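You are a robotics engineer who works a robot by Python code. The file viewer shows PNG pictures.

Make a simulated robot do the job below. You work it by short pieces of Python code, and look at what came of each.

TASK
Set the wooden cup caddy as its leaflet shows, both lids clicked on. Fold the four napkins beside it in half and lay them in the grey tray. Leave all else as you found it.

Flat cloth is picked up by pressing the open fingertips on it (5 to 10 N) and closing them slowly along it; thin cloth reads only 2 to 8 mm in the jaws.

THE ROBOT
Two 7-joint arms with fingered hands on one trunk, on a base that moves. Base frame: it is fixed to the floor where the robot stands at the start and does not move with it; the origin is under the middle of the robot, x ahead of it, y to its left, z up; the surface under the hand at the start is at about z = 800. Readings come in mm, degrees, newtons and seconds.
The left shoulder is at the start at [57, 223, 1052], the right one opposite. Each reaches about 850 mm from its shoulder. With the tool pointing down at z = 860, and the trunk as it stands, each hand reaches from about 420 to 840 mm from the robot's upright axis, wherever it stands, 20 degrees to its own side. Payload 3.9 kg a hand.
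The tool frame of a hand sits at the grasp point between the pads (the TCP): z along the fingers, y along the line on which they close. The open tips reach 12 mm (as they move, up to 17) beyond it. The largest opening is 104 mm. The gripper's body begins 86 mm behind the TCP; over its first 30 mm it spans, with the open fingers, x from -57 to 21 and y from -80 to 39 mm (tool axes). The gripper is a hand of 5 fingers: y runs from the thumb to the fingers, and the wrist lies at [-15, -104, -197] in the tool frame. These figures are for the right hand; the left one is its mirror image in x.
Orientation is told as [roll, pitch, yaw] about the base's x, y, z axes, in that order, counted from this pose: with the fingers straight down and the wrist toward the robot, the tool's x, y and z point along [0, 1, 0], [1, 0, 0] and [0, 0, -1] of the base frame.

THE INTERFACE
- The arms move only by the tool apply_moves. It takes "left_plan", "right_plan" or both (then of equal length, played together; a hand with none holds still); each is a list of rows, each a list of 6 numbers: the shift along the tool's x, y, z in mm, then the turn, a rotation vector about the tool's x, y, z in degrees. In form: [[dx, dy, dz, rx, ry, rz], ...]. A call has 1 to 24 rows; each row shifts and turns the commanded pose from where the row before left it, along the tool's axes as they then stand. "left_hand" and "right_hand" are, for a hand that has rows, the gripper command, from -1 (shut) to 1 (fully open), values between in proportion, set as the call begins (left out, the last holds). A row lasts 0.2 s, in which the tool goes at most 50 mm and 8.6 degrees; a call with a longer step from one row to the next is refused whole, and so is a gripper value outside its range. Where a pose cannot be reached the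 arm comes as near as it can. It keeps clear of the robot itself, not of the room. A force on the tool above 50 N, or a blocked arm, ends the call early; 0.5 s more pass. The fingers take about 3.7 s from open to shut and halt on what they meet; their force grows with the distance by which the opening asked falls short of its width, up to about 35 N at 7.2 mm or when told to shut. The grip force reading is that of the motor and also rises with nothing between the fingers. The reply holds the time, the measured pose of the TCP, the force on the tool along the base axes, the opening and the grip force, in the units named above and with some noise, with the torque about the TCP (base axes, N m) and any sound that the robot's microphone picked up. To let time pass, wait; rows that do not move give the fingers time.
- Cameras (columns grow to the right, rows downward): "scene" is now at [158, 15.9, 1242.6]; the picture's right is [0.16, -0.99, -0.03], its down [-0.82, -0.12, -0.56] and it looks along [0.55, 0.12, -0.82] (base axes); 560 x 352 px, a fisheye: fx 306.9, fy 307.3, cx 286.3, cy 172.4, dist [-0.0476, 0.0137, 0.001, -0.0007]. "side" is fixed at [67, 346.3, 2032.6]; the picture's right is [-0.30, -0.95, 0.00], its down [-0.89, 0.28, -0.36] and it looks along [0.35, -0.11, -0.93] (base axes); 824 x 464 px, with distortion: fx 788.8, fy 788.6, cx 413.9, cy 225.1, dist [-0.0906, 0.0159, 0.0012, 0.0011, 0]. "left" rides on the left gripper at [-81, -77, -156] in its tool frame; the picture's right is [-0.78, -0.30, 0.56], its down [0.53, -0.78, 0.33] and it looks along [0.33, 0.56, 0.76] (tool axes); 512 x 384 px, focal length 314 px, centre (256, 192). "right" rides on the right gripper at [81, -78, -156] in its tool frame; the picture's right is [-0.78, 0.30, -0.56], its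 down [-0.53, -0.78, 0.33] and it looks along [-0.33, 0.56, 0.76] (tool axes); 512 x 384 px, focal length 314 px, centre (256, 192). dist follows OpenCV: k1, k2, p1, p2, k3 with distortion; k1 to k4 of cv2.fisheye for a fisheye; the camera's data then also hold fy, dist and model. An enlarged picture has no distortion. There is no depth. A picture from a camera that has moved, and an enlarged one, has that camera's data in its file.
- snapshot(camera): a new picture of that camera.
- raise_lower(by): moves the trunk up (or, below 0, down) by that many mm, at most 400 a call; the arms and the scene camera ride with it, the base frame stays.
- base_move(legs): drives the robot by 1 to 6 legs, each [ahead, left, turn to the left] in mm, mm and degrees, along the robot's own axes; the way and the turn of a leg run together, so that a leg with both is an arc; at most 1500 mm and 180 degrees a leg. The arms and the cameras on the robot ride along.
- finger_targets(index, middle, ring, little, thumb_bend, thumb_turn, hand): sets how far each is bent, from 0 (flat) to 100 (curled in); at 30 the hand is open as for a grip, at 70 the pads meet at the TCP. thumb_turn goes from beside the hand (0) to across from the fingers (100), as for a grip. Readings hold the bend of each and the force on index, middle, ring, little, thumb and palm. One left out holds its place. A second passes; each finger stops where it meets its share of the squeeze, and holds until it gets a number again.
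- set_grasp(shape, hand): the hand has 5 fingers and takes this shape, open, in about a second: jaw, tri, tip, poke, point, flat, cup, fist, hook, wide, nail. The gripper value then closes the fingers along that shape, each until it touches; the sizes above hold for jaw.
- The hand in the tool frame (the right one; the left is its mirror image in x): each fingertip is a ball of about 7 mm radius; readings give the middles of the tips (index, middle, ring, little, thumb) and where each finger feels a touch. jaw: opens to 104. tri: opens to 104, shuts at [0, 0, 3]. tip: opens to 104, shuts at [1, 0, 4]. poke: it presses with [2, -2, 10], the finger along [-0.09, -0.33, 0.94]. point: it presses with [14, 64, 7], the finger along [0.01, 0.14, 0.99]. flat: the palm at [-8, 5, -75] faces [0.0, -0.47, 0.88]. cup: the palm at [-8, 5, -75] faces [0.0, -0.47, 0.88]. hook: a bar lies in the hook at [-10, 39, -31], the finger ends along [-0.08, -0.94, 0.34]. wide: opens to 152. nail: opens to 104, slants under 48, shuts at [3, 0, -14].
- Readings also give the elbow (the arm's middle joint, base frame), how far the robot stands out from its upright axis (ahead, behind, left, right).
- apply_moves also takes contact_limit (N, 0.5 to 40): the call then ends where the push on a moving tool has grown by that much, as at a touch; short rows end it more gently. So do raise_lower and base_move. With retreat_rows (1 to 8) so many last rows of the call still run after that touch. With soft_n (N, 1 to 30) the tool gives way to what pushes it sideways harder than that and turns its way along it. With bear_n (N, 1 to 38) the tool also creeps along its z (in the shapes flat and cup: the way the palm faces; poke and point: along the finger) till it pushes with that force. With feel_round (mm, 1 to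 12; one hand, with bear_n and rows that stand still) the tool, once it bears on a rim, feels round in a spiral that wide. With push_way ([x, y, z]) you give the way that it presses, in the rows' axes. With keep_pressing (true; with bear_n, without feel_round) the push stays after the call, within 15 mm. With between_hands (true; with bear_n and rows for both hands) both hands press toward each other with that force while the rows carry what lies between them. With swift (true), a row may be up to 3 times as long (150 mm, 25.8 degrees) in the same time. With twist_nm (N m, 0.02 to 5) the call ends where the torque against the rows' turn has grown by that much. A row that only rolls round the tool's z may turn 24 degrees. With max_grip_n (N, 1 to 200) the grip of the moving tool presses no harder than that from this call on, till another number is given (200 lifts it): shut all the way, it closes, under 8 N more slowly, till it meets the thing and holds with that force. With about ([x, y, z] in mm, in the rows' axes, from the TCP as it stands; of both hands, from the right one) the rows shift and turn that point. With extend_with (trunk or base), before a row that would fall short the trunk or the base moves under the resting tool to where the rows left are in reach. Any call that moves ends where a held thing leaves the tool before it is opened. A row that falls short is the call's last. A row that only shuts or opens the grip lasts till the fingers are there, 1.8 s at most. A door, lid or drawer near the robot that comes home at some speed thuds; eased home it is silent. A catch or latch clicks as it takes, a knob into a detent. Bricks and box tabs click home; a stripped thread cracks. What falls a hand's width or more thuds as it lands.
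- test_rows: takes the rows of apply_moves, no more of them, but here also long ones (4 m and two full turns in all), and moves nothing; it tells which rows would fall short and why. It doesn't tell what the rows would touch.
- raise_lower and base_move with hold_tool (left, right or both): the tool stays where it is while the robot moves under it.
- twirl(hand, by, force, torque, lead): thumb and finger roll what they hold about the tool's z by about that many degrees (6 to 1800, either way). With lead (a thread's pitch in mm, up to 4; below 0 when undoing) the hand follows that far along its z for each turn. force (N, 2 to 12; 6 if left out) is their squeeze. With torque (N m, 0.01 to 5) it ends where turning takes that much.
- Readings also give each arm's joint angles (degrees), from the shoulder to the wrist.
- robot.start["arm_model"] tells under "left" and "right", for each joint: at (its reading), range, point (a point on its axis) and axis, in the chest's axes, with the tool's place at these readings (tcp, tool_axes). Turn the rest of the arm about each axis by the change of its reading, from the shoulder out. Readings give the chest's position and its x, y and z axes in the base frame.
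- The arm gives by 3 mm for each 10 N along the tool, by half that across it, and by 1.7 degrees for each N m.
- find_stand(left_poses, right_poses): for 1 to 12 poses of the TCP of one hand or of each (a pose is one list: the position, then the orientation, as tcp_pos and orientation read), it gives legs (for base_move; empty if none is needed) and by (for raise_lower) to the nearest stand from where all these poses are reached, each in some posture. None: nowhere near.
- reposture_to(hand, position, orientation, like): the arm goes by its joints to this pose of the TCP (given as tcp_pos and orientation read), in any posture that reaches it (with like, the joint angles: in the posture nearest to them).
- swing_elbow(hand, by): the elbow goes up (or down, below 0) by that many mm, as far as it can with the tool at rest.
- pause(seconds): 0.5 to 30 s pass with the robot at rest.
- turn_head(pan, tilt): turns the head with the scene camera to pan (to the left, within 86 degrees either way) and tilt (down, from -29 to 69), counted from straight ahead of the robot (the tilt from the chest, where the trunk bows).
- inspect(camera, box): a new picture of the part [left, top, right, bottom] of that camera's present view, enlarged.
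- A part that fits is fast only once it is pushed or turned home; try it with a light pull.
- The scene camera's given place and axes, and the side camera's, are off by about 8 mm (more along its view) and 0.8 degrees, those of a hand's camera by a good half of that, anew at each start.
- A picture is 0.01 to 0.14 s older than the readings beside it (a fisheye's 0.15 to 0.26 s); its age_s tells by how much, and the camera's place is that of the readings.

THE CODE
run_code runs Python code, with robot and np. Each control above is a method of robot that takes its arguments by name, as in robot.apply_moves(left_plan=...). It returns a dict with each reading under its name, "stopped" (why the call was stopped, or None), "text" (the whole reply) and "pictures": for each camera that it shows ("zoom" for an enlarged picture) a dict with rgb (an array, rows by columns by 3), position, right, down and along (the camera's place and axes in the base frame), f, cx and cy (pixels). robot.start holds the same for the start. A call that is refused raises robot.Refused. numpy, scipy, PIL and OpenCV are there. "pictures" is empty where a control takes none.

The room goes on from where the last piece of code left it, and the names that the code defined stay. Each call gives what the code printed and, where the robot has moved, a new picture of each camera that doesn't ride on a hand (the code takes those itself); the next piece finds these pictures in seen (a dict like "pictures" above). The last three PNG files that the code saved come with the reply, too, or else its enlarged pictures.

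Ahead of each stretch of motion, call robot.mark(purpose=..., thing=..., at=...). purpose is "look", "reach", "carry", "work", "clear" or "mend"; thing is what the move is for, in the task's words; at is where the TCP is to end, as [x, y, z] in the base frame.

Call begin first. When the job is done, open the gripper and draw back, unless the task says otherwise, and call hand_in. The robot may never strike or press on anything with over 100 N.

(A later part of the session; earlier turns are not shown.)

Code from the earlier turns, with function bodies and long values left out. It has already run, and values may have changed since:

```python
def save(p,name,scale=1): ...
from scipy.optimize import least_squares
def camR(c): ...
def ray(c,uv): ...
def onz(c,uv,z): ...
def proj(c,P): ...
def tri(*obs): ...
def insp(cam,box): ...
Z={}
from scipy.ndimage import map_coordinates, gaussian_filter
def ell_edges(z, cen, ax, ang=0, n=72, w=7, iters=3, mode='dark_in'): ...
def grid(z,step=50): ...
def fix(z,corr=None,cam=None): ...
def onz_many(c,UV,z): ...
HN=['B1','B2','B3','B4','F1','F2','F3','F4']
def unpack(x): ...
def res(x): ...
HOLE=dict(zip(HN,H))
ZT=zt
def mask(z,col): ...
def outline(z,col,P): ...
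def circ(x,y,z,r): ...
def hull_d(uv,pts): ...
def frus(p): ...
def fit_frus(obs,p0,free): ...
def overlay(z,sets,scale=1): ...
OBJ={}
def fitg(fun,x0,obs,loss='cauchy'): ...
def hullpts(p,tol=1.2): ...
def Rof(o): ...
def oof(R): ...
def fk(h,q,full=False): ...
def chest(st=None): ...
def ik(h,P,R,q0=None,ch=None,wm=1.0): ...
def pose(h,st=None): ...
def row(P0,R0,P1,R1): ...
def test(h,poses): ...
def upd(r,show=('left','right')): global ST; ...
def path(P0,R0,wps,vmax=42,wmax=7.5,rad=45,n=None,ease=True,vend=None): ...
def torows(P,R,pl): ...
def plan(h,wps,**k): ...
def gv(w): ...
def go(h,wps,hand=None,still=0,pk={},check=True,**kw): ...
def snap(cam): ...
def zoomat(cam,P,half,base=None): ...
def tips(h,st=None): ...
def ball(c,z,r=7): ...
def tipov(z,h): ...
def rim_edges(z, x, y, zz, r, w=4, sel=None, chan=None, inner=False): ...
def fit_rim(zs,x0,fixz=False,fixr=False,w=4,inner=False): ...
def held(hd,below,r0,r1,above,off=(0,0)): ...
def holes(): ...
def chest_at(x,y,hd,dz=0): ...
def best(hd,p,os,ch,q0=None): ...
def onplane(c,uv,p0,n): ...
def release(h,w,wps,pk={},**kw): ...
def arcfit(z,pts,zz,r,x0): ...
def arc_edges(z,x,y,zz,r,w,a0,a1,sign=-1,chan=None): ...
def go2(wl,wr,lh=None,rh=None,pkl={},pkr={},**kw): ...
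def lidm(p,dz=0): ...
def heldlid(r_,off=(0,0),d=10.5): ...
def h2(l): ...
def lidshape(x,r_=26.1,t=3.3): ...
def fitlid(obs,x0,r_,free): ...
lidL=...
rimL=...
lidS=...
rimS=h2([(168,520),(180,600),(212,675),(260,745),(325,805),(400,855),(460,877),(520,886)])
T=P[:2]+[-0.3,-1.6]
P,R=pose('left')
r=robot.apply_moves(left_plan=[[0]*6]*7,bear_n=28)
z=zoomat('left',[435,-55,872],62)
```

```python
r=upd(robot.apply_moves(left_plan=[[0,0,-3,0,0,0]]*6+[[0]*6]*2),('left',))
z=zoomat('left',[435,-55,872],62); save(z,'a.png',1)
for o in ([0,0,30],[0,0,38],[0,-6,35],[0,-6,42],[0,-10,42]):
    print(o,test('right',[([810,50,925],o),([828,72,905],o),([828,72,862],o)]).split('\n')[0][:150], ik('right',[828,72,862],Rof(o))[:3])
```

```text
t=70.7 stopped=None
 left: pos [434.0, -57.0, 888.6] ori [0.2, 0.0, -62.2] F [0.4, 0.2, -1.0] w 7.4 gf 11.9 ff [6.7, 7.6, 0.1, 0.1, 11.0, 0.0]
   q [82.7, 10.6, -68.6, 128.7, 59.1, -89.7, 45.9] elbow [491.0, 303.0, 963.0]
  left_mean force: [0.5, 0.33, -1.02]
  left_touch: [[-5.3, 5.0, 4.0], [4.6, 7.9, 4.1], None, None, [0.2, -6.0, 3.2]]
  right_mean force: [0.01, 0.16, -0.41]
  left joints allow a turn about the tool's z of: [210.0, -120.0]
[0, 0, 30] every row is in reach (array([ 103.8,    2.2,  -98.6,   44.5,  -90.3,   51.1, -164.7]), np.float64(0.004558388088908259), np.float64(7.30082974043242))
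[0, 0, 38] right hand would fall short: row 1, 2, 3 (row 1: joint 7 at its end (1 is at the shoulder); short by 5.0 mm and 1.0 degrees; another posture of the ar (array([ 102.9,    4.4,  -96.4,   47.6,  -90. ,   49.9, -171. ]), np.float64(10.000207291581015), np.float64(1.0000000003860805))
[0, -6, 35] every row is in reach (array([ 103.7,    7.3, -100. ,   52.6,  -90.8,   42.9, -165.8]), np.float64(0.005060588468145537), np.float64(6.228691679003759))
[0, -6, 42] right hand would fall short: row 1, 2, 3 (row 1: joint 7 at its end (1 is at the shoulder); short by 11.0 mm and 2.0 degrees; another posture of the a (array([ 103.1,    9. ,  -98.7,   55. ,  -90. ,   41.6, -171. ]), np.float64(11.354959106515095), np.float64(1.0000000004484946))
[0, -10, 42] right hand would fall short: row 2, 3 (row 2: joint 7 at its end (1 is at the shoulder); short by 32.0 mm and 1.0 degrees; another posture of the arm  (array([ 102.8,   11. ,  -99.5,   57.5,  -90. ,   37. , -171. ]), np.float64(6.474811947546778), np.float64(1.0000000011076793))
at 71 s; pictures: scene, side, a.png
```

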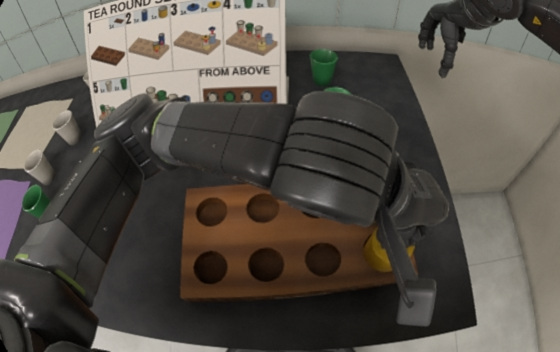

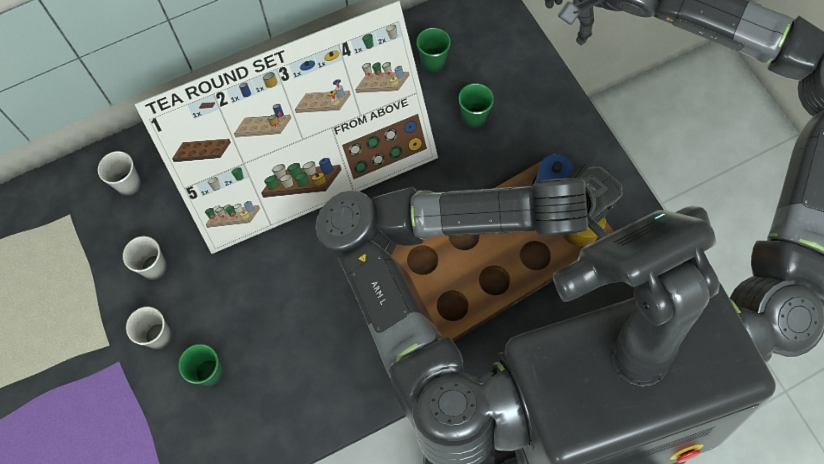

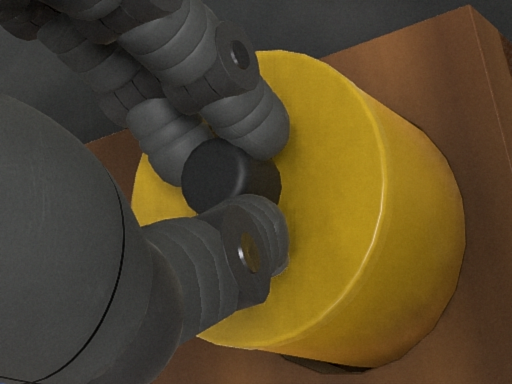

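```python
r=upd(robot.apply_moves(left_plan=[[0,0,2.0,0,0,0]]*2),('left',))
robot.mark(purpose='clear',thing='yellow lid',at=[434,-57,935])
upd(robot.apply_moves(left_plan=[[0]*6],left_hand=gv(22)),('left',))
robot.mark(purpose='reach',thing='white cup and green cup',at=[590,634.5,861])
P,R=pose('left')
r=go2([([P[0],P[1],935],None),([450,20,940],[0,0,-58]),([520,180,940],[0,0,-45]),([535,420,935],[0,0,-25]),([560,600,925],[0,0,-5]),([590,634.5,900],[0,0,0])],
      [([790,10,945],[0,0,28]),([828,72,925],[0,0,32]),([828,72,900],None)],lh=gv(78),rh=gv(78),pkl=dict(vmax=46))
def cupm(x,y,z0=802): return frus([x,y,z0,z0+70,20,29.7])
def look_cup(hd,n,f):
    p=OBJ[n]; z=zoomat(hd,[p[0],p[1],865],85)
    x,e,nn=fit_rim([z],[p[0],p[1],872,29.6],fixz=True,w=14); x2,e2,_=fit_rim([z],[*x[:3],29.6],fixr=True,w=5)
    print(n,'rim',x,e,nn,'free z',x2,e2,'model',p[:2]); overlay(z,[cupm(x[0],x[1])]+tipov(z,hd)).save(f); return x
xl=look_cup('left','W2','a.png'); xr=look_cup('right','G2','b.png')
```

```text
t=71.4 stopped=None
 left: pos [433.9, -57.2, 885.1] ori [0.2, 0.0, -62.2] F [0.8, 0.2, -0.8] w 7.4 gf 11.7 ff [6.8, 7.7, 0.1, 0.1, 11.1, 0.1]
   q [82.3, 10.7, -69.0, 128.8, 58.6, -89.4, 45.8] elbow [490.0, 303.0, 961.0]
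  left_touch: [[-6.4, 6.1, 4.1], [5.3, 8.0, 4.4], None, None, [0.0, -6.1, 3.4]]
  left joints allow a turn about the tool's z of: [210.0, -120.0]
t=72.9 stopped=None
 left: pos [434.1, -56.3, 884.6] ori [0.1, 0.0, -62.2] F [0.5, 0.1, -0.2] w 21.8 gf 0.0 ff [0.1, 0.0, 0.1, 0.1, 0.1, 0.0]
   q [82.2, 10.9, -69.0, 128.9, 58.6, -89.3, 45.7] elbow [490.0, 305.0, 960.0]
  left_mean force: [0.45, 0.0, -0.32]
  right_mean force: [0.0, 0.17, -0.35]
  left joints allow a turn about the tool's z of: [210.0, -120.0]
t=78.1 stopped=None
 left: pos [588.0, 635.0, 900.3] ori [-0.1, -0.1, -0.1] F [0.2, 0.3, 0.1] w 78.5 gf 0.0 ff [0.0, 0.0, 0.1, 0.0, 0.0, 0.0]
   q [59.4, 92.5, -42.7, 84.2, 96.2, -60.3, -8.7] elbow [186.0, 588.0, 1062.0]
 right: pos [828.5, 73.5, 899.7] ori [0.0, 0.2, 31.8] F [0.1, 0.2, -0.2] w 78.7 gf 0.1 ff [0.0, 0.0, 0.0, 0.0, 0.0, 0.0]
   q [106.6, 2.5, -95.7, 43.5, -87.9, 54.9, -168.9] elbow [504.0, -180.0, 1089.0]
  left joints allow a turn about the tool's z of: [80.0, -100.0]
  right joints allow a turn about the tool's z of: [60.0, 0.0]
W2 rim [592.2 637.3 872.   29.8] 0.01 [90] free z [591.5 636.6 873.5  29.6] 0.04 model [590.3 634.5]
G2 rim [830.2  71.1 872.   29.4] 0.07 [90] free z [830.9  70.9 870.9  29.6] 0.07 model [828.   72.5]
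at 78 s; pictures: scene, side, a.png, b.png
```

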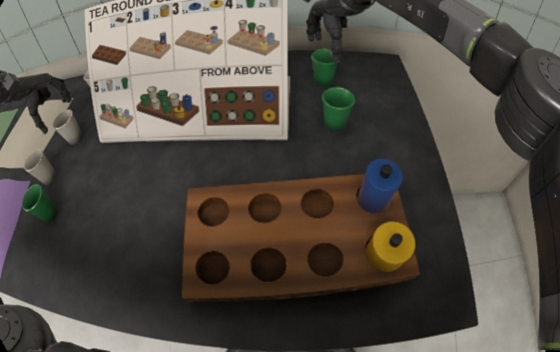

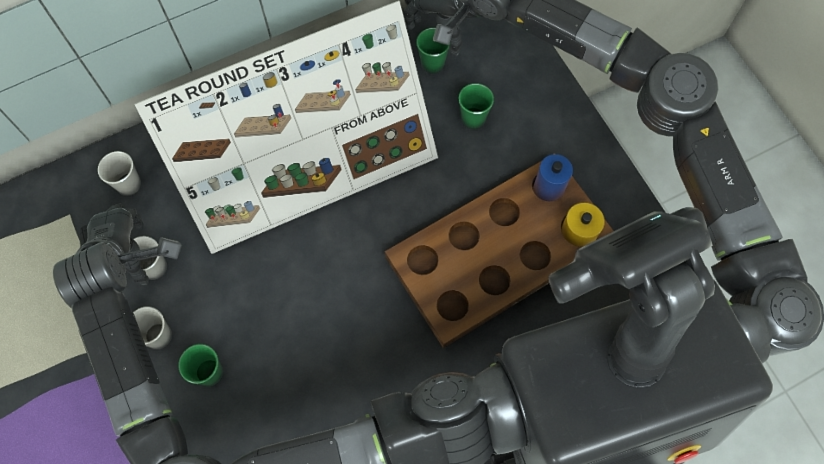

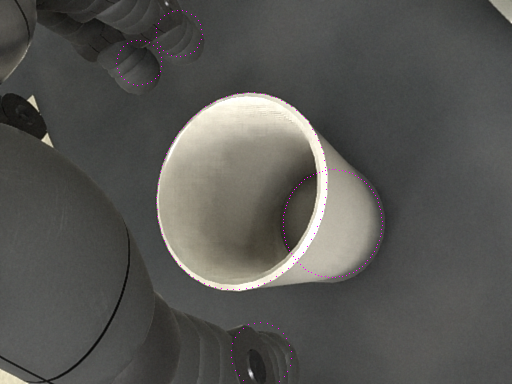

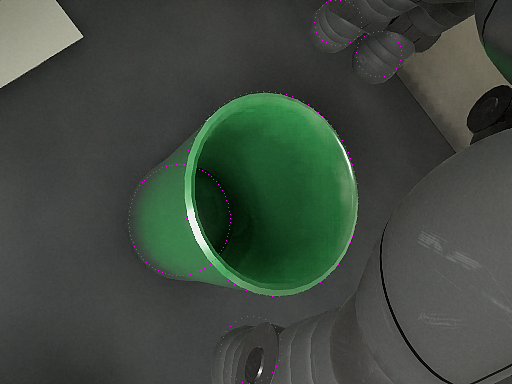

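```python
BIAS={'left':np.array([0.3,2.2,0]),'right':np.array([0,1.0,0])}
def tgt(hd,x): return (np.array([x[0],x[1],0])+pose(hd)[1]@BIAS[hd])[:2]
a=tgt('left',xl); b=tgt('right',xr)
r=go2([([a[0],a[1],887],None),([a[0],a[1],861],None)],[([b[0],b[1],887],None),([b[0],b[1],861],None)],pkl=dict(vmax=18,rad=8),pkr=dict(vmax=18,rad=8))
r=upd(robot.apply_moves(left_plan=[[0]*6],right_plan=[[0]*6],left_hand=-1,right_hand=-1,max_grip_n=8)); print(r['left_fingertips'],r['right_fingertips'])
GR={hd:pose(hd) for hd in('left','right')}
for hd,f in(('left','a.png'),('right','b.png')):
    P,R=pose(hd); z=zoomat(hd,P-[0,0,10],85); overlay(z,[cupm(P[0],P[1])]).save(f)
h=HOLE['B2']
for y in (14,30): print(test('right',[([825,68,950],[0,0,30]),([640,50,950],[0,0,25]),([h[0],h[1],930],[0,0,y]),([h[0],h[1],872],[0,0,y])]).split('\n')[0])
```

```text
t=79.8 stopped=None
 left: pos [594.1, 636.9, 860.8] ori [-0.1, -0.1, -0.1] F [0.5, 0.4, 0.4] w 78.5 gf 0.1 ff [0.0, 0.0, 0.0, 0.0, 0.0, 0.0]
   q [56.0, 91.7, -45.9, 83.4, 97.0, -53.8, -9.9] elbow [190.0, 588.0, 1057.0]
 right: pos [830.6, 71.6, 861.3] ori [0.0, 0.2, 31.8] F [0.2, 0.2, -0.4] w 78.7 gf 0.0 ff [0.0, 0.1, 0.1, 0.1, 0.0, 0.1]
   q [103.2, 2.7, -96.9, 43.8, -89.5, 51.5, -168.5] elbow [506.0, -181.0, 1069.0]
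  left joints allow a turn about the tool's z of: [70.0, -170.0]
  right joints allow a turn about the tool's z of: [60.0, 0.0]
t=82.2 stopped=None
 left: pos [594.2, 636.8, 860.7] ori [-0.1, -0.1, -0.1] F [0.3, -0.2, 0.2] w 49.9 gf 7.9 ff [3.8, 4.0, 0.0, 0.0, 7.6, 0.0]
   q [56.0, 91.7, -45.9, 83.4, 97.1, -53.8, -9.9] elbow [190.0, 588.0, 1057.0]
 right: pos [830.6, 71.8, 861.1] ori [0.0, 0.2, 31.8] F [0.2, 0.0, -0.6] w 48.2 gf 8.4 ff [3.6, 4.4, 0.1, 0.0, 7.8, 0.0]
   q [103.2, 2.8, -96.9, 43.8, -89.5, 51.5, -168.4] elbow [506.0, -181.0, 1069.0]
  left_mean force: [0.49, 0.08, 0.13]
  left_touch: [[-6.9, 25.6, 3.1], [7.1, 26.1, 3.2], None, None, [0.1, -28.5, 2.3]]
  right_mean force: [0.24, 0.28, -0.35]
  right_touch: [[6.5, 23.3, 3.1], [-8.1, 23.5, 3.3], None, None, [-0.8, -30.1, 2.4]]
  left joints allow a turn about the tool's z of: [70.0, -170.0]
  right joints allow a turn about the tool's z of: [60.0, 0.0]
[[-8.2, 30.4, 4.3], [9.6, 31.0, 4.5], [25.1, -6.3, -59.9], [35.8, -8.1, -65.7], [0.4, -35.8, 3.6]] [[8.9, 28.5, 3.9], [-8.5, 29.2, 3.6], [-24.8, -6.9, -61.1], [-36.5, -7.6, -68.5], [0.6, -35.8, 3.3]]
every row is in reach
every row is in reach
at 82 s; pictures: scene, side, a.png, b.png
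```

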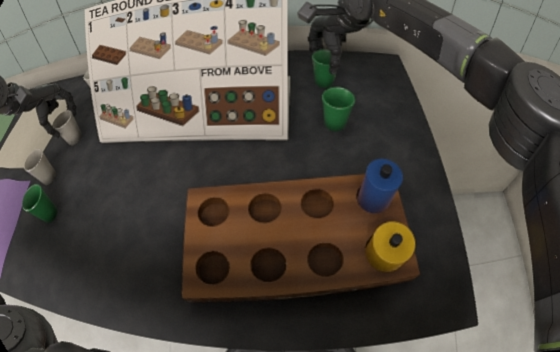

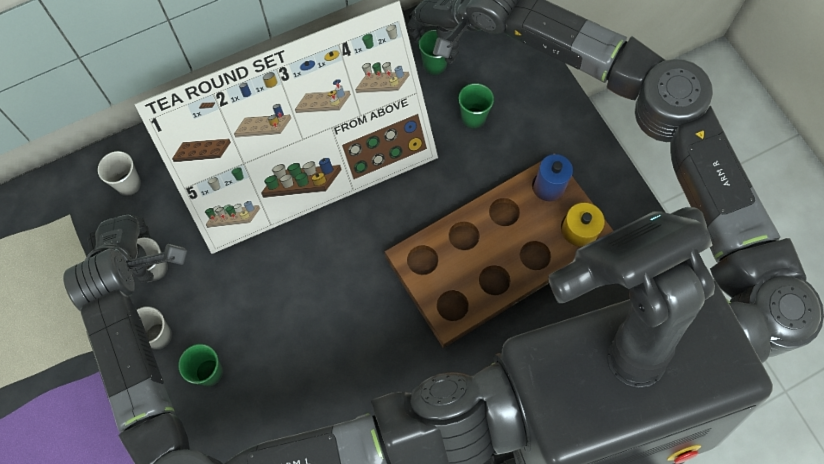

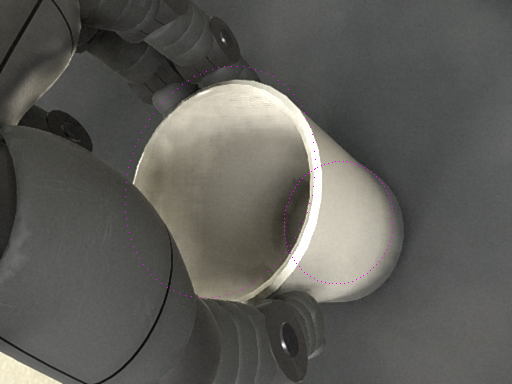

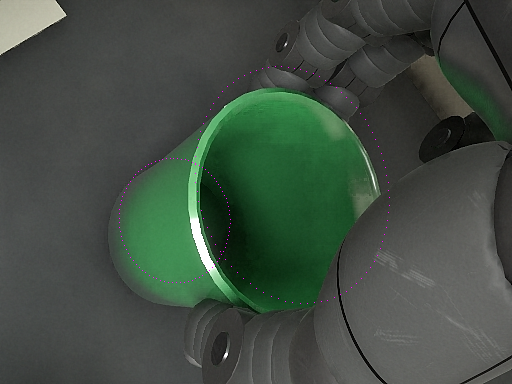

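```python
h=HOLE['B2']; Rt=Rof([0,0,22]); T=np.r_[h[:2]+[1,0.5],0]+Rt@[0,3.5,0]
robot.mark(purpose='carry',thing='green cup',at=[T[0],T[1],873])
Pl,_=pose('left'); Pr,_=pose('right')
r=go2([([Pl[0],Pl[1],940],None),([550,560,945],[0,0,-10]),([535,440,945],[0,0,-20])],
      [([Pr[0],Pr[1]-2,955],None),([640,45,955],[0,0,26]),([T[0],T[1],940],Rt),([T[0],T[1],905],None)],pkr=dict(rad=35),pkl=dict(rad=35))
def hole_edges(z,h,w=4):
    c=fix(z); rgb=gaussian_filter(z['rgb'].astype(float),(0.7,0.7,0)); g=rgb[...,0]
    t=np.linspace(0,2*np.pi,120,endpoint=False); mk=lambda rr: proj(c,np.c_[h[0]+rr*np.cos(t),h[1]+rr*np.sin(t),np.full(120,ZT)])
    A,B=mk(h[2]-w),mk(h[2]+w); s=np.linspace(0,1,81); out=[]
    for a,b in zip(A,B):
        q=a+s[:,None]*(b-a)
        if q.min()<1 or q[:,0].max()>g.shape[1]-2 or q[:,1].max()>g.shape[0]-2: continue
        v=map_coordinates(g,[q[:,1],q[:,0]],order=1); d=np.gradient(v); i=np.argmax(d)
        o=rgb[int(b[1]),int(b[0])]; ii=rgb[int(q[max(i-10,0),1]),int(q[max(i-10,0),0])]
        if 0<i<80 and d[i]>0.4 and o[0]>1.25*o[1] and o[0]>1.6*o[2] and ii[0]>=ii[1] and ii[0]<0.85*o[0]: out.append(q[i])
    return np.array(out)
def well_off(z,names):
    E=[(HOLE[n],hole_edges(z,HOLE[n])) for n in names]; E=[(h,onz_many(fix(z),p,ZT)[0][:,:2]) for h,p in E if len(p)>8]
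    s=least_squares(lambda v:np.concatenate([np.hypot(*(Q-h[:2]-v).T)-h[2] for h,Q in E]),[0,0],loss='cauchy',f_scale=0.3)
    return s.x,sum(len(Q) for _,Q in E),round(float(np.median(np.abs(s.fun))),2)
def check_place(hd,name,f='a.png',above=11):
    P,R=pose(hd); h=HOLE[name]; base=snap(hd); z=zoomat(hd,P-[0,0,25],92,base); c0=P+R@[0,-4,0]
    x,e,nn=fit_rim([z],[c0[0],c0[1],P[2]+above,29.6],fixz=True,w=10); x2,e2,_=fit_rim([z],[*x[:3],29.6],fixr=True,w=4)
    off=well_off(z,[name]); allo=well_off(base,HN)
    print('rim',x,e,nn,'freez',x2,'| well',h[:2]+off[0],off,'all',allo,'| rim in tool',R.T@(x[:3]-P))
    overlay(z,[cupm(x[0],x[1],x[2]-70),circ(*(h[:2]+off[0]),ZT,h[2])]).save(f)
    return h[:2]+off[0]-x[:2]
d=check_place('right','B2'); print(d)
z=zoomat('scene',[h[0],h[1],860],45); P,R=pose('right'); c0=P+R@[0,-3.5,0]; overlay(z,holes()+[cupm(c0[0],c0[1],P[2]-59)]).save('b.png')
```

```text
t=85.7 stopped=None
 left: pos [536.3, 439.8, 945.4] ori [0.0, -0.1, -19.8] F [0.5, 0.0, -0.7] w 49.7 gf 8.1 ff [3.9, 4.0, 0.0, 0.0, 7.6, 0.0]
   q [61.6, 97.6, -37.0, 117.8, 98.9, -64.1, 3.9] elbow [162.0, 587.0, 1082.0]
 right: pos [483.3, 132.2, 905.0] ori [-0.3, -0.2, 22.4] F [0.4, 0.1, -0.6] w 48.0 gf 8.3 ff [3.7, 4.5, 0.0, 0.0, 7.8, 0.1]
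   q [127.3, 5.9, -100.4, 122.0, -108.6, 73.0, -79.7] elbow [471.0, -199.0, 1199.0]
  left_touch: [[-7.4, 26.3, 2.4], [6.7, 26.3, 3.1], None, None, [-0.2, -28.8, 1.6]]
  right_touch: [[7.1, 24.6, 3.0], [-7.5, 23.9, 3.7], None, None, [-0.9, -30.9, 2.2]]
  left joints allow a turn about the tool's z of: [170.0, -70.0]
  right joints allow a turn about the tool's z of: [330.0, -60.0]
rim [477.4 129.6 916.   28.8] 0.22 [67] freez [480.1 128.1 912.   29.6] | well [480.2 131.7] (array([0.3, 0.4]), 65, 0.1) all (array([0.3, 0.4]), 332, 0.25) | rim in tool [ -0.3  -6.4 -11. ]
[2.8 2.1]
at 86 s; pictures: scene, side, a.png, b.png
```

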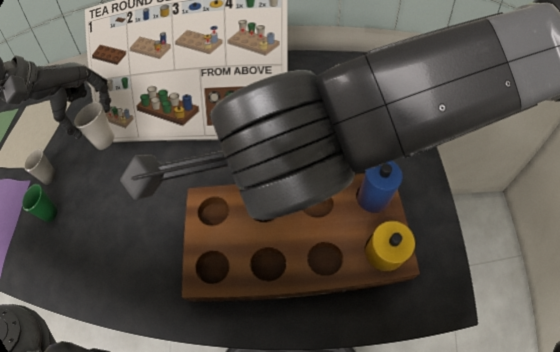

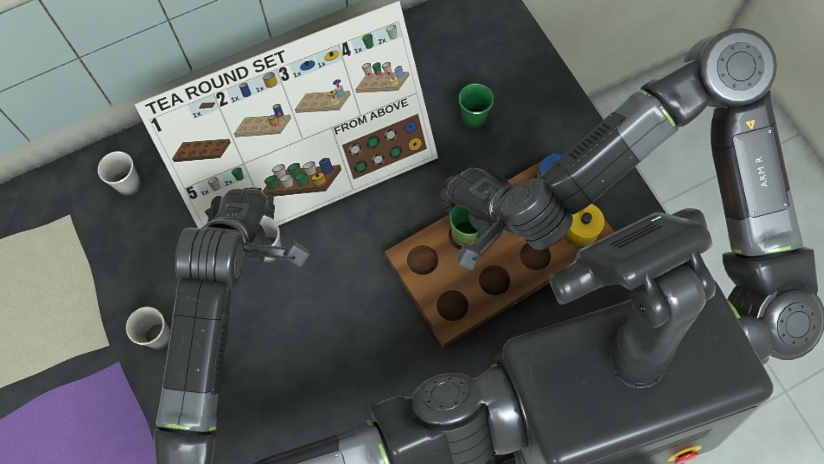

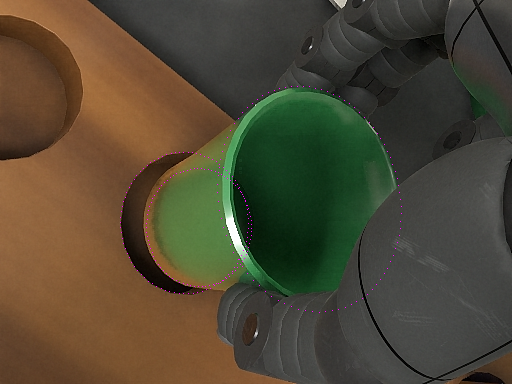

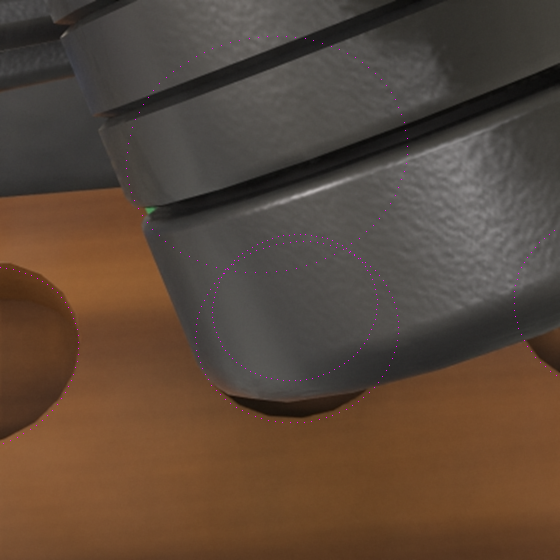

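```python
def seat(hd,d,zend=868):
    P,R=pose(hd); T=P[:2]+d
    return go(hd,[([T[0],T[1],P[2]-7],None),([T[0],T[1],zend],None)],pk=dict(vmax=5,ease=False,rad=3),contact_limit=3.5)
r=seat('right',[2.6,1.3])
P,R=pose('right'); z=zoomat('right',P-[0,0,20],92); overlay(z,holes()).save('a.png')
h=HOLE['B3']
for y in (-10,-25,-40): print(y,ik('left',[h[0],h[1],873],Rof([0,0,y]))[1:3],ik('left',[520,250,960],Rof([0,0,y]))[1:3])
```

```text
t=88.0 stopped=stopped in row 8 (right hand): the force on the tool changed by as much as was asked; the commanded pose now lies on the row's line, as far along as the tool got
 right: pos [486.0, 133.7, 873.0] ori [-0.3, -0.2, 22.4] F [-0.1, 0.5, -1.2] w 48.0 gf 8.0 ff [3.9, 4.4, 0.1, 0.0, 7.9, 0.1]
   q [123.9, 4.4, -104.0, 122.1, -114.0, 72.2, -76.7] elbow [480.0, -191.0, 1180.0]
  left_touch: [[-6.3, 24.7, 2.7], [7.1, 25.9, 3.4], None, None, [0.0, -29.0, 2.0]]
  right_touch: [[7.3, 24.1, 2.7], [-8.2, 24.4, 4.1], None, None, [-1.4, -29.9, 2.1]]
  right joints allow a turn about the tool's z of: [330.0, -60.0]
  stopped in row 8 (right hand): the force on the tool changed by as much as was asked; the commanded pose now lies on the row's line, as far along as the tool got
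-10 (np.float64(0.001668781358581357), np.float64(9.805108721015358)) (np.float64(0.0018137807812902335), np.float64(6.321662497068587))
-25 (np.float64(0.0016192810776140829), np.float64(8.855824713190913)) (np.float64(0.0014255476607142896), np.float64(9.134938231055258))
-40 (np.float64(0.0019424891513168526), np.float64(9.904024779922395)) (np.float64(0.000863864823935806), np.float64(13.31416282601748))
at 88 s; pictures: scene, side, a.png
```

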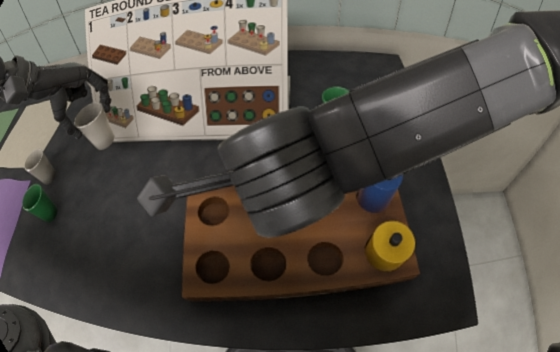

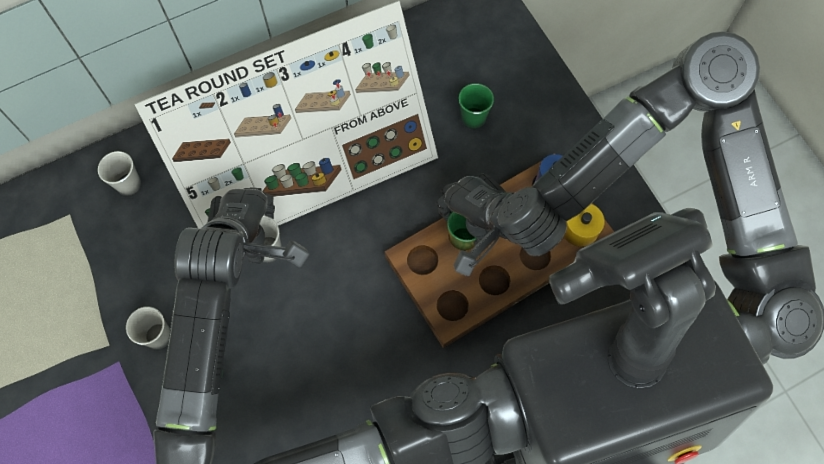

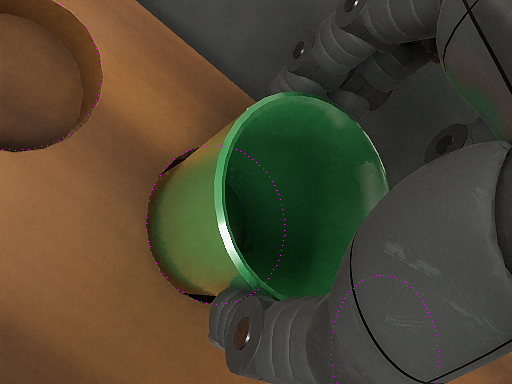

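```python
qL=[60,92,-43,84,96,-60,-9]; qL2=[90,30,-66,120,60,-90,50]
for st in [(60,230,0),(50,220,-5),(40,260,0),(30,250,-8),(70,200,-5)]:
    ch=chest_at(*st); o=[]
    for nm,hd,p,ori,q0 in [('W1',"left",[754,650,861],[0,0,-15],qL),('W1up',"left",[740,650,920],[0,0,-15],qL),('B1','left',[460,208,873],[0,0,-15],qL2),('G3','left',[392,583,861],[0,0,-20],qL),('F1','left',[374,186,873],[0,0,-28],qL2),('F1up','left',[374,186,950],[0,0,-28],qL2),('F2','left',[393,109,873],[0,0,-28],qL2),('mid','left',[430,400,950],[0,0,-30],qL2),('G1','right',[697,39,861],[0,0,20],None),('F3','right',[413,32,873],[0,0,54],None),('F3up','right',[413,32,955],[0,0,54],None),('F3b','right',[413,32,873],[0,0,-26],None)]:
        q,e,m,el=ik(hd,p,Rof(ori),ch=ch,q0=q0); o.append(f"{nm}:{round(m) if e<1 else -round(e)}")
    print(st,' '.join(o))
```

```text
(60, 230, 0) W1:47 W1up:40 B1:18 G3:4 F1:7 F1up:10 F2:19 mid:3 G1:22 F3:-4 F3up:1 F3b:-23
(50, 220, -5) W1:48 W1up:41 B1:14 G3:5 F1:3 F1up:7 F2:18 mid:2 G1:18 F3:-1 F3up:2 F3b:-1
(40, 260, 0) W1:43 W1up:42 B1:19 G3:3 F1:14 F1up:17 F2:19 mid:7 G1:13 F3:-20 F3up:-11 F3b:-14
(30, 250, -8) W1:49 W1up:41 B1:19 G3:3 F1:8 F1up:12 F2:19 mid:3 G1:6 F3:-18 F3up:-16 F3b:5
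(70, 200, -5) W1:48 W1up:40 B1:8 G3:6 F1:-11 F1up:2 F2:12 mid:-7 G1:25 F3:5 F3up:8 F3b:-9
at 88 s; pictures: none, as the robot has not moved
```

```python
for st in [(10,220,0),(0,200,0),(20,190,0),(0,200,-5),(20,170,-4),(-10,240,-3)]:
    ch=chest_at(*st); o=[]
    for nm,hd,p,ori,q0 in [('W1',"left",[754,650,861],[0,0,-12],qL),('W1up',"left",[740,650,920],[0,0,-12],qL),('B1','left',[460,208,873],[0,0,-15],qL2),('G3','left',[392,583,861],[0,0,-25],qL),('F1','left',[374,186,873],[0,0,-28],qL2),('F1up','left',[374,186,950],[0,0,-28],qL2),('F2','left',[393,109,873],[0,0,-28],qL2),('mid','left',[430,400,950],[0,0,-30],qL2),('G1','right',[697,39,861],[0,0,20],None),('F3','right',[413,32,873],[0,0,54],None),('F3up','right',[413,32,955],[0,0,54],None),('F3b','right',[413,32,873],[0,0,-26],None)]:
        q,e,m,el=ik(hd,p,Rof(ori),ch=ch,q0=q0); o.append(f"{nm}:{round(m) if e<1 else -round(e)}")
    print(st,' '.join(o))
```

```text
(10, 220, 0) W1:-3 W1up:19 B1:20 G3:15 F1:13 F1up:16 F2:20 mid:13 G1:13 F3:-6 F3up:-2 F3b:4
(0, 200, 0) W1:-15 W1up:-9 B1:20 G3:19 F1:12 F1up:15 F2:22 mid:15 G1:13 F3:1 F3up:2 F3b:7
(20, 190, 0) W1:-5 W1up:12 B1:20 G3:18 F1:7 F1up:10 F2:19 mid:12 G1:19 F3:7 F3up:5 F3b:4
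(0, 200, -5) W1:-5 W1up:15 B1:20 G3:17 F1:8 F1up:11 F2:19 mid:12 G1:8 F3:-2 F3up:-1 F3b:11
(20, 170, -4) W1:-3 W1up:18 B1:14 G3:19 F1:2 F1up:5 F2:15 mid:10 G1:18 F3:11 F3up:8 F3b:9
(-10, 240, -3) W1:-4 W1up:16 B1:20 G3:14 F1:16 F1up:19 F2:20 mid:14 G1:2 F3:-19 F3up:-19 F3b:10
at 88 s; pictures: none, as the robot has not moved
```

```python
robot.mark(purpose='clear',thing='green cup',at=[738,-113,945])
upd(robot.apply_moves(right_plan=[[0]*6],right_hand=gv(76)),('right',))
Pr,_=pose('right')
r=go('right',[([Pr[0],Pr[1],940],None),([600,40,950],[0,0,18]),([738,-113,945],[0,0,14])],pk=dict(rad=35))
h=HOLE['B3']; Rt=Rof([0,0,-20]); T=np.r_[h[:2]+[0.5,0.5],0]+Rt@[0,3.8,0]
robot.mark(purpose='carry',thing='white cup',at=[T[0],T[1],873])
r=go('left',[([540,250,962],[0,0,-25]),([T[0],T[1],962],Rt),([T[0],T[1],905],None)],pk=dict(rad=25))
d=check_place('left','B3'); print(d)
```

```text
t=89.6 stopped=None
 right: pos [486.1, 133.5, 872.9] ori [-0.3, -0.2, 22.4] F [0.4, 0.3, -0.4] w 77.5 gf 0.1 ff [0.0, 0.0, 0.0, 0.1, 0.0, 0.1]
   q [123.9, 4.4, -104.0, 122.1, -114.1, 72.2, -76.7] elbow [480.0, -191.0, 1180.0]
  left_mean force: [0.26, 0.14, -0.89]
  left_touch: [[-6.9, 24.3, 3.5], [7.0, 26.2, 3.1], None, None, [0.2, -29.3, 2.0]]
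  right_mean force: [0.03, 0.36, -0.46]
  right joints allow a turn about the tool's z of: [330.0, -60.0]
t=92.8 stopped=None
 right: pos [737.6, -114.3, 943.2] ori [0.3, 0.0, 13.8] F [0.1, 0.5, -0.2] w 77.5 gf 0.0 ff [0.0, 0.0, 0.1, 0.0, 0.1, 0.1]
   q [121.4, 38.8, -105.4, 91.2, -97.4, 59.2, -136.7] elbow [429.0, -375.0, 1144.0]
  left_touch: [[-7.4, 24.3, 3.0], [6.5, 25.9, 3.6], None, None, [0.6, -29.8, 2.3]]
  right joints allow a turn about the tool's z of: [130.0, -20.0]
t=96.5 stopped=None
 left: pos [503.5, 53.7, 904.7] ori [0.1, 0.2, -20.2] F [0.3, -0.1, -1.0] w 48.7 gf 8.1 ff [3.6, 4.4, 0.0, 0.0, 8.1, 0.0]
   q [96.1, 26.8, -74.5, 134.0, 60.1, -98.2, 80.5] elbow [479.0, 391.0, 1037.0]
  left_touch: [[-7.8, 25.6, 4.1], [6.9, 26.3, 3.3], None, None, [-0.6, -30.4, 2.3]]
  left joints allow a turn about the tool's z of: [240.0, -130.0]
rim [499.1  55.1 915.7  29.9] 0.14 [64] freez [498.1  54.6 917.1  29.6] | well [500.3  54.6] (array([0.7, 0.2]), 66, 0.1) all (array([0.9, 0.4]), 251, 0.18) | rim in tool [ -0.2  -4.7 -11. ]
[ 1.2 -0.5]
at 96 s; pictures: scene, side, a.png
```

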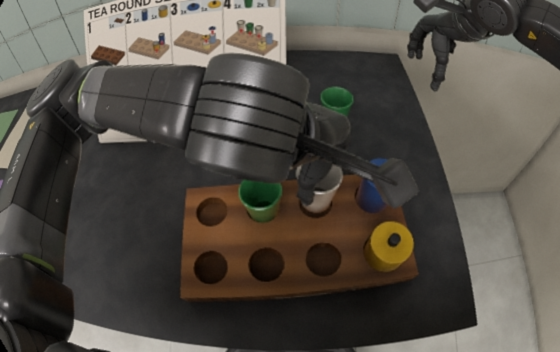

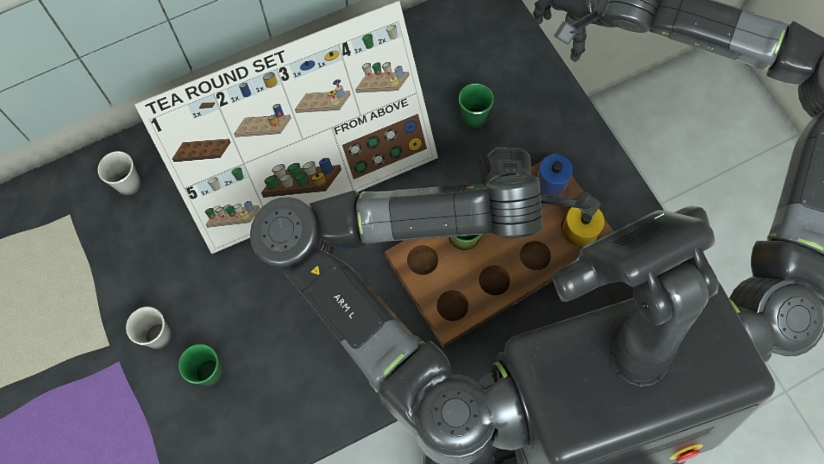

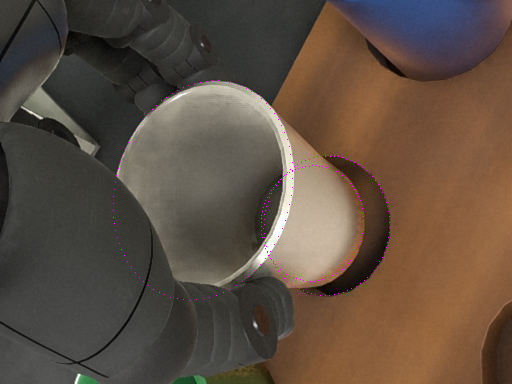

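```python
r=seat('left',[1.2,-0.4])
```

```text
t=98.8 stopped=stopped in row 8 (left hand): the force on the tool changed by as much as was asked; the commanded pose now lies on the row's line, as far along as the tool got
 left: pos [504.0, 53.5, 871.9] ori [0.1, 0.1, -20.2] F [0.2, -0.2, 0.7] w 49.4 gf 8.4 ff [4.1, 4.2, 0.0, 0.1, 8.0, 0.0]
   q [92.1, 27.4, -78.3, 134.8, 53.9, -96.4, 80.8] elbow [476.0, 394.0, 1015.0]
  left_touch: [[-8.3, 24.8, 2.8], [6.9, 25.9, 3.4], None, None, [-1.3, -29.7, 1.9]]
  left joints allow a turn about the tool's z of: [240.0, -90.0]
  stopped in row 8 (left hand): the force on the tool changed by as much as was asked; the commanded pose now lies on the row's line, as far along as the tool got
at 99 s; pictures: scene, side
```

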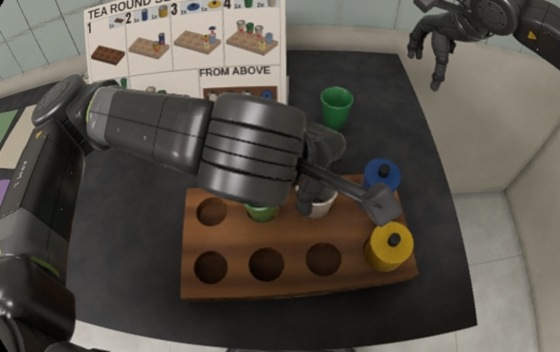

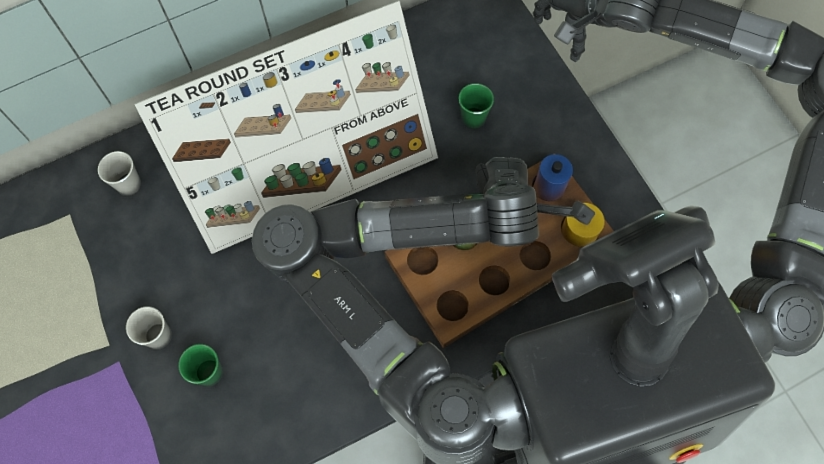

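```python
robot.mark(purpose='clear',thing='white cup',at=[565,510,945])
upd(robot.apply_moves(left_plan=[[0]*6],left_hand=gv(76)),('left',))
Pl,_=pose('left')
r=go('left',[([Pl[0],Pl[1],940],None),([540,250,945],[0,0,-25]),([565,510,945],[0,0,-15])],pk=dict(rad=35))
robot.mark(purpose='reach',thing='white cup and green cup',at=[754,650,861])
r=upd(robot.base_move(legs=[[-38,152,0]])); print(r['robot x, y, heading'])
r=go2([([740,655,930],[0,0,-15]),([756,652,900],None)],[([698,38,900],[0,0,20])])
xl=look_cup('left','W1','a.png'); xr=look_cup('right','G1','b.png')
```

```text
t=100.3 stopped=None
 left: pos [504.9, 53.0, 871.9] ori [0.1, 0.2, -20.2] F [0.4, 0.1, 0.1] w 75.1 gf 0.0 ff [0.0, 0.0, 0.0, 0.1, 0.1, 0.0]
   q [92.1, 27.3, -78.3, 134.6, 53.9, -96.3, 80.7] elbow [476.0, 394.0, 1015.0]
  left_mean force: [0.18, -0.01, 0.34]
  right_mean force: [-0.05, 0.28, -0.45]
  left joints allow a turn about the tool's z of: [240.0, -90.0]
t=104.5 stopped=None
 left: pos [562.6, 510.1, 944.4] ori [-0.1, -0.3, -14.7] F [0.3, -0.2, -0.1] w 75.1 gf 0.0 ff [0.1, 0.0, 0.1, 0.0, 0.1, 0.0]
   q [79.5, 94.5, -54.6, 104.7, 97.7, -67.2, -3.5] elbow [172.0, 588.0, 1065.0]
  left joints allow a turn about the tool's z of: [90.0, -90.0]
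t=106.7 stopped=None
 left: pos [524.5, 664.2, 943.9] ori [-0.1, -0.3, -14.7] F [0.3, -0.2, 0.1] w 75.1 gf 0.1 ff [0.0, 0.1, 0.1, 0.1, 0.1, 0.1]
   q [79.5, 94.4, -54.6, 104.7, 97.7, -67.2, -3.4] elbow [134.0, 743.0, 1065.0]
 right: pos [699.1, 40.2, 943.1] ori [0.3, 0.0, 13.8] F [0.2, 0.5, -0.5] w 77.5 gf 0.0 ff [0.0, 0.1, 0.1, 0.0, 0.1, 0.1]
   q [121.3, 38.8, -105.5, 91.2, -97.5, 59.1, -136.6] elbow [391.0, -221.0, 1145.0]
[81.8, 194.2, -0.0]
t=108.9 stopped=None
 left: pos [756.0, 651.9, 899.8] ori [0.0, -0.1, -14.8] F [0.3, 0.0, 0.0] w 75.1 gf 0.0 ff [0.0, 0.0, 0.0, 0.0, 0.0, 0.0]
   q [89.8, 49.0, -55.5, 50.0, 79.0, -70.6, -19.5] elbow [365.0, 652.0, 1024.0]
 right: pos [698.0, 37.7, 900.1] ori [-0.2, 0.1, 19.9] F [-0.1, 0.5, -0.4] w 77.5 gf 0.0 ff [0.0, 0.2, 0.0, 0.0, 0.0, 0.0]
   q [116.6, 40.6, -106.1, 92.5, -99.2, 53.6, -142.2] elbow [391.0, -229.0, 1123.0]
  left joints allow a turn about the tool's z of: [20.0, -110.0]
  right joints allow a turn about the tool's z of: [140.0, -10.0]
W1 rim [757.3 653.4 872.   29.8] 0.07 [90] free z [756.8 653.1 873.   29.6] 0.07 model [754.2 650.1]
G1 rim [698.1  37.9 872.   29.4] 0.07 [90] free z [698.7  37.5 870.9  29.6] 0.07 model [696.8  38.8]
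at 109 s; pictures: scene, side, a.png, b.png
```

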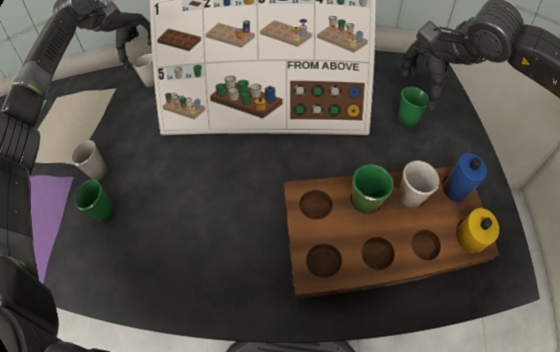

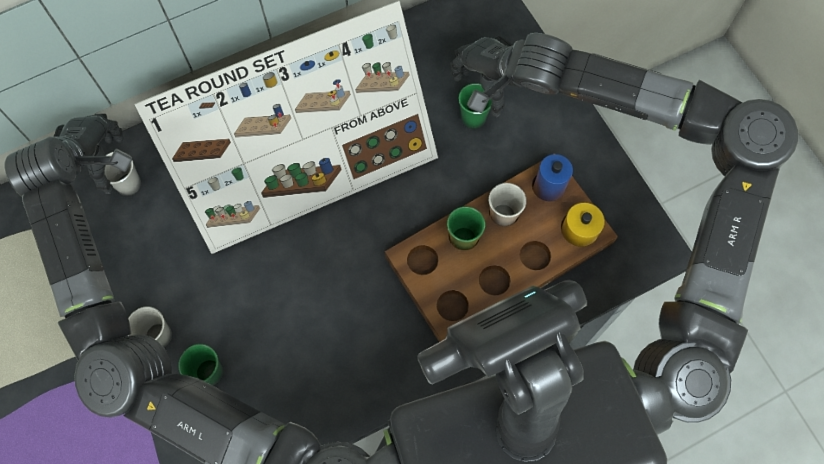

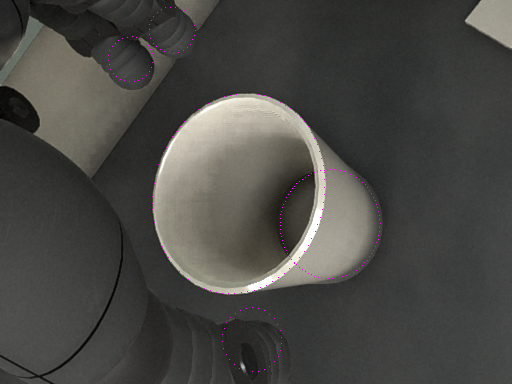

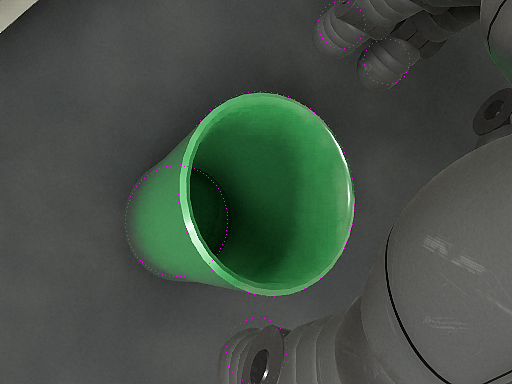

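```python
BIAS={'left':np.array([0.3,2.8,0]),'right':np.array([0,2.0,0])}
a=tgt('left',xl); b=tgt('right',xr)
r=go2([([a[0],a[1],887],None),([a[0],a[1],861],None)],[([b[0],b[1],887],None),([b[0],b[1],861],None)],pkl=dict(vmax=18,rad=8),pkr=dict(vmax=18,rad=8))
r=upd(robot.apply_moves(left_plan=[[0]*6],right_plan=[[0]*6],left_hand=-1,right_hand=-1,max_grip_n=8))
assert 45<r['left_grip_width']<54 and 45<r['right_grip_width']<54
h=HOLE['B1']; Rt=Rof([0,0,-15]); T=np.r_[h[:2]+[0.5,0.5],0]+Rt@[0,4.3,0]
robot.mark(purpose='carry',thing='white cup',at=[T[0],T[1],873])
r=go2([([a[0]-5,a[1],950],None),([580,640,950],None),([550,480,950],None)],[([b[0],b[1],965],None)],pkl=dict(rad=40))
r=upd(robot.base_move(legs=[[-80,-60,0]])); print(r['robot x, y, heading'])
r=go('left',[([T[0],T[1],950],Rt),([T[0],T[1],905],None)],pk=dict(rad=25))
d=check_place('left','B1'); print(d)
```

```text
t=110.4 stopped=None
 left: pos [760.7, 653.1, 861.1] ori [0.0, -0.2, -14.8] F [0.3, 0.2, 0.0] w 75.1 gf 0.0 ff [0.0, 0.0, 0.0, 0.0, 0.0, 0.0]
   q [85.6, 48.3, -54.7, 48.7, 79.2, -66.6, -21.2] elbow [365.0, 649.0, 1007.0]
 right: pos [700.3, 38.8, 861.2] ori [-0.2, 0.1, 19.9] F [-0.1, 0.6, -0.6] w 77.5 gf 0.1 ff [0.1, 0.0, 0.1, 0.0, 0.0, 0.1]
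   q [112.7, 40.2, -107.4, 92.5, -103.6, 50.2, -139.8] elbow [397.0, -228.0, 1105.0]
  left joints allow a turn about the tool's z of: [20.0, -110.0]
  right joints allow a turn about the tool's z of: [140.0, -10.0]
t=112.5 stopped=None
 left: pos [760.7, 653.1, 861.1] ori [0.0, -0.2, -14.8] F [0.0, -0.2, -0.1] w 49.2 gf 7.7 ff [3.8, 3.9, 0.1, 0.1, 7.3, 0.0]
   q [85.6, 48.3, -54.8, 48.7, 79.1, -66.6, -21.2] elbow [365.0, 649.0, 1007.0]
 right: pos [700.3, 38.7, 861.2] ori [-0.2, 0.1, 19.9] F [0.0, 0.2, -0.8] w 49.4 gf 7.9 ff [3.2, 4.5, 0.0, 0.1, 7.6, 0.0]
   q [112.7, 40.2, -107.4, 92.5, -103.6, 50.2, -139.8] elbow [397.0, -228.0, 1105.0]
  left_mean force: [0.35, -0.02, -0.06]
  left_touch: [[-7.2, 26.1, 3.3], [6.7, 25.2, 1.6], None, None, [1.6, -29.2, 0.9]]
  right_mean force: [0.07, 0.49, -0.5]
  right_touch: [[7.9, 23.5, 3.4], [-6.8, 24.9, 2.9], None, None, [-1.5, -29.8, 3.4]]
  left joints allow a turn about the tool's z of: [20.0, -110.0]
  right joints allow a turn about the tool's z of: [140.0, -10.0]
t=116.3 stopped=None
 left: pos [549.5, 481.4, 950.3] ori [0.0, -0.2, -14.8] F [0.6, 0.4, -0.8] w 49.0 gf 7.7 ff [3.8, 4.1, 0.0, 0.0, 7.6, 0.0]
   q [85.6, 72.3, -54.0, 121.7, 78.0, -80.2, 32.7] elbow [253.0, 722.0, 1036.0]
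 right: pos [699.6, 38.8, 965.4] ori [-0.2, 0.1, 19.9] F [0.1, 0.3, -1.1] w 49.2 gf 8.0 ff [3.2, 4.4, 0.0, 0.0, 7.5, 0.0]
   q [121.9, 39.2, -103.0, 88.8, -92.2, 59.7, -147.0] elbow [388.0, -223.0, 1149.0]
  left_touch: [[-7.2, 26.1, 3.9], [7.7, 25.5, 2.9], None, None, [0.5, -28.8, 2.5]]
  right_touch: [[7.9, 24.0, 3.5], [-7.1, 24.7, 4.2], None, None, [-1.7, -29.4, 2.9]]
  left joints allow a turn about the tool's z of: [190.0, -150.0]
  right joints allow a turn about the tool's z of: [130.0, -10.0]
t=118.2 stopped=None
 left: pos [469.3, 421.3, 949.8] ori [0.0, -0.1, -14.7] F [0.0, 0.1, -0.9] w 49.0 gf 7.9 ff [3.8, 4.1, 0.0, 0.0, 7.7, 0.1]
   q [85.6, 72.3, -54.0, 121.7, 78.0, -80.2, 32.6] elbow [172.0, 662.0, 1035.0]
 right: pos [620.6, -20.8, 964.7] ori [-0.1, 0.1, 20.0] F [0.3, 0.6, -1.1] w 49.0 gf 8.1 ff [3.1, 4.4, 0.0, 0.0, 7.6, 0.1]
   q [121.8, 39.1, -103.1, 88.6, -92.2, 59.6, -147.0] elbow [309.0, -283.0, 1149.0]
  left_touch: [[-7.2, 25.6, 3.6], [6.8, 27.5, 2.8], None, None, [1.8, -29.5, 2.7]]
  right_touch: [[8.2, 24.6, 2.7], [-7.3, 25.1, 3.6], None, None, [-0.5, -30.3, 2.3]]
[3.1, 133.2, 0.3]
t=120.6 stopped=None
 left: pos [464.2, 206.9, 905.2] ori [-0.2, -0.2, -15.1] F [0.3, 0.2, -0.8] w 49.2 gf 7.6 ff [3.9, 3.7, 0.1, 0.1, 7.2, 0.0]
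   q [88.6, 36.4, -66.8, 125.0, 56.9, -94.3, 64.7] elbow [329.0, 534.0, 1006.0]
  left_touch: [[-7.3, 26.6, 3.5], [7.4, 25.7, 2.9], None, None, [1.8, -29.7, 1.3]]
  right_touch: [[8.3, 24.0, 2.8], [-9.4, 24.4, 2.8], None, None, [-0.9, -30.1, 3.0]]
  left joints allow a turn about the tool's z of: [220.0, -140.0]
rim [460.3 207.4 916.2  29.3] 0.14 [68] freez [460.8 208.  915.3  29.6] | well [460.5 209.1] (array([0.2, 0.9]), 63, 0.09) all (array([0.3, 1. ]), 317, 0.14) | rim in tool [ -0.5  -3.9 -11. ]
[0.2 1.7]
at 121 s; pictures: scene, side, a.png
```

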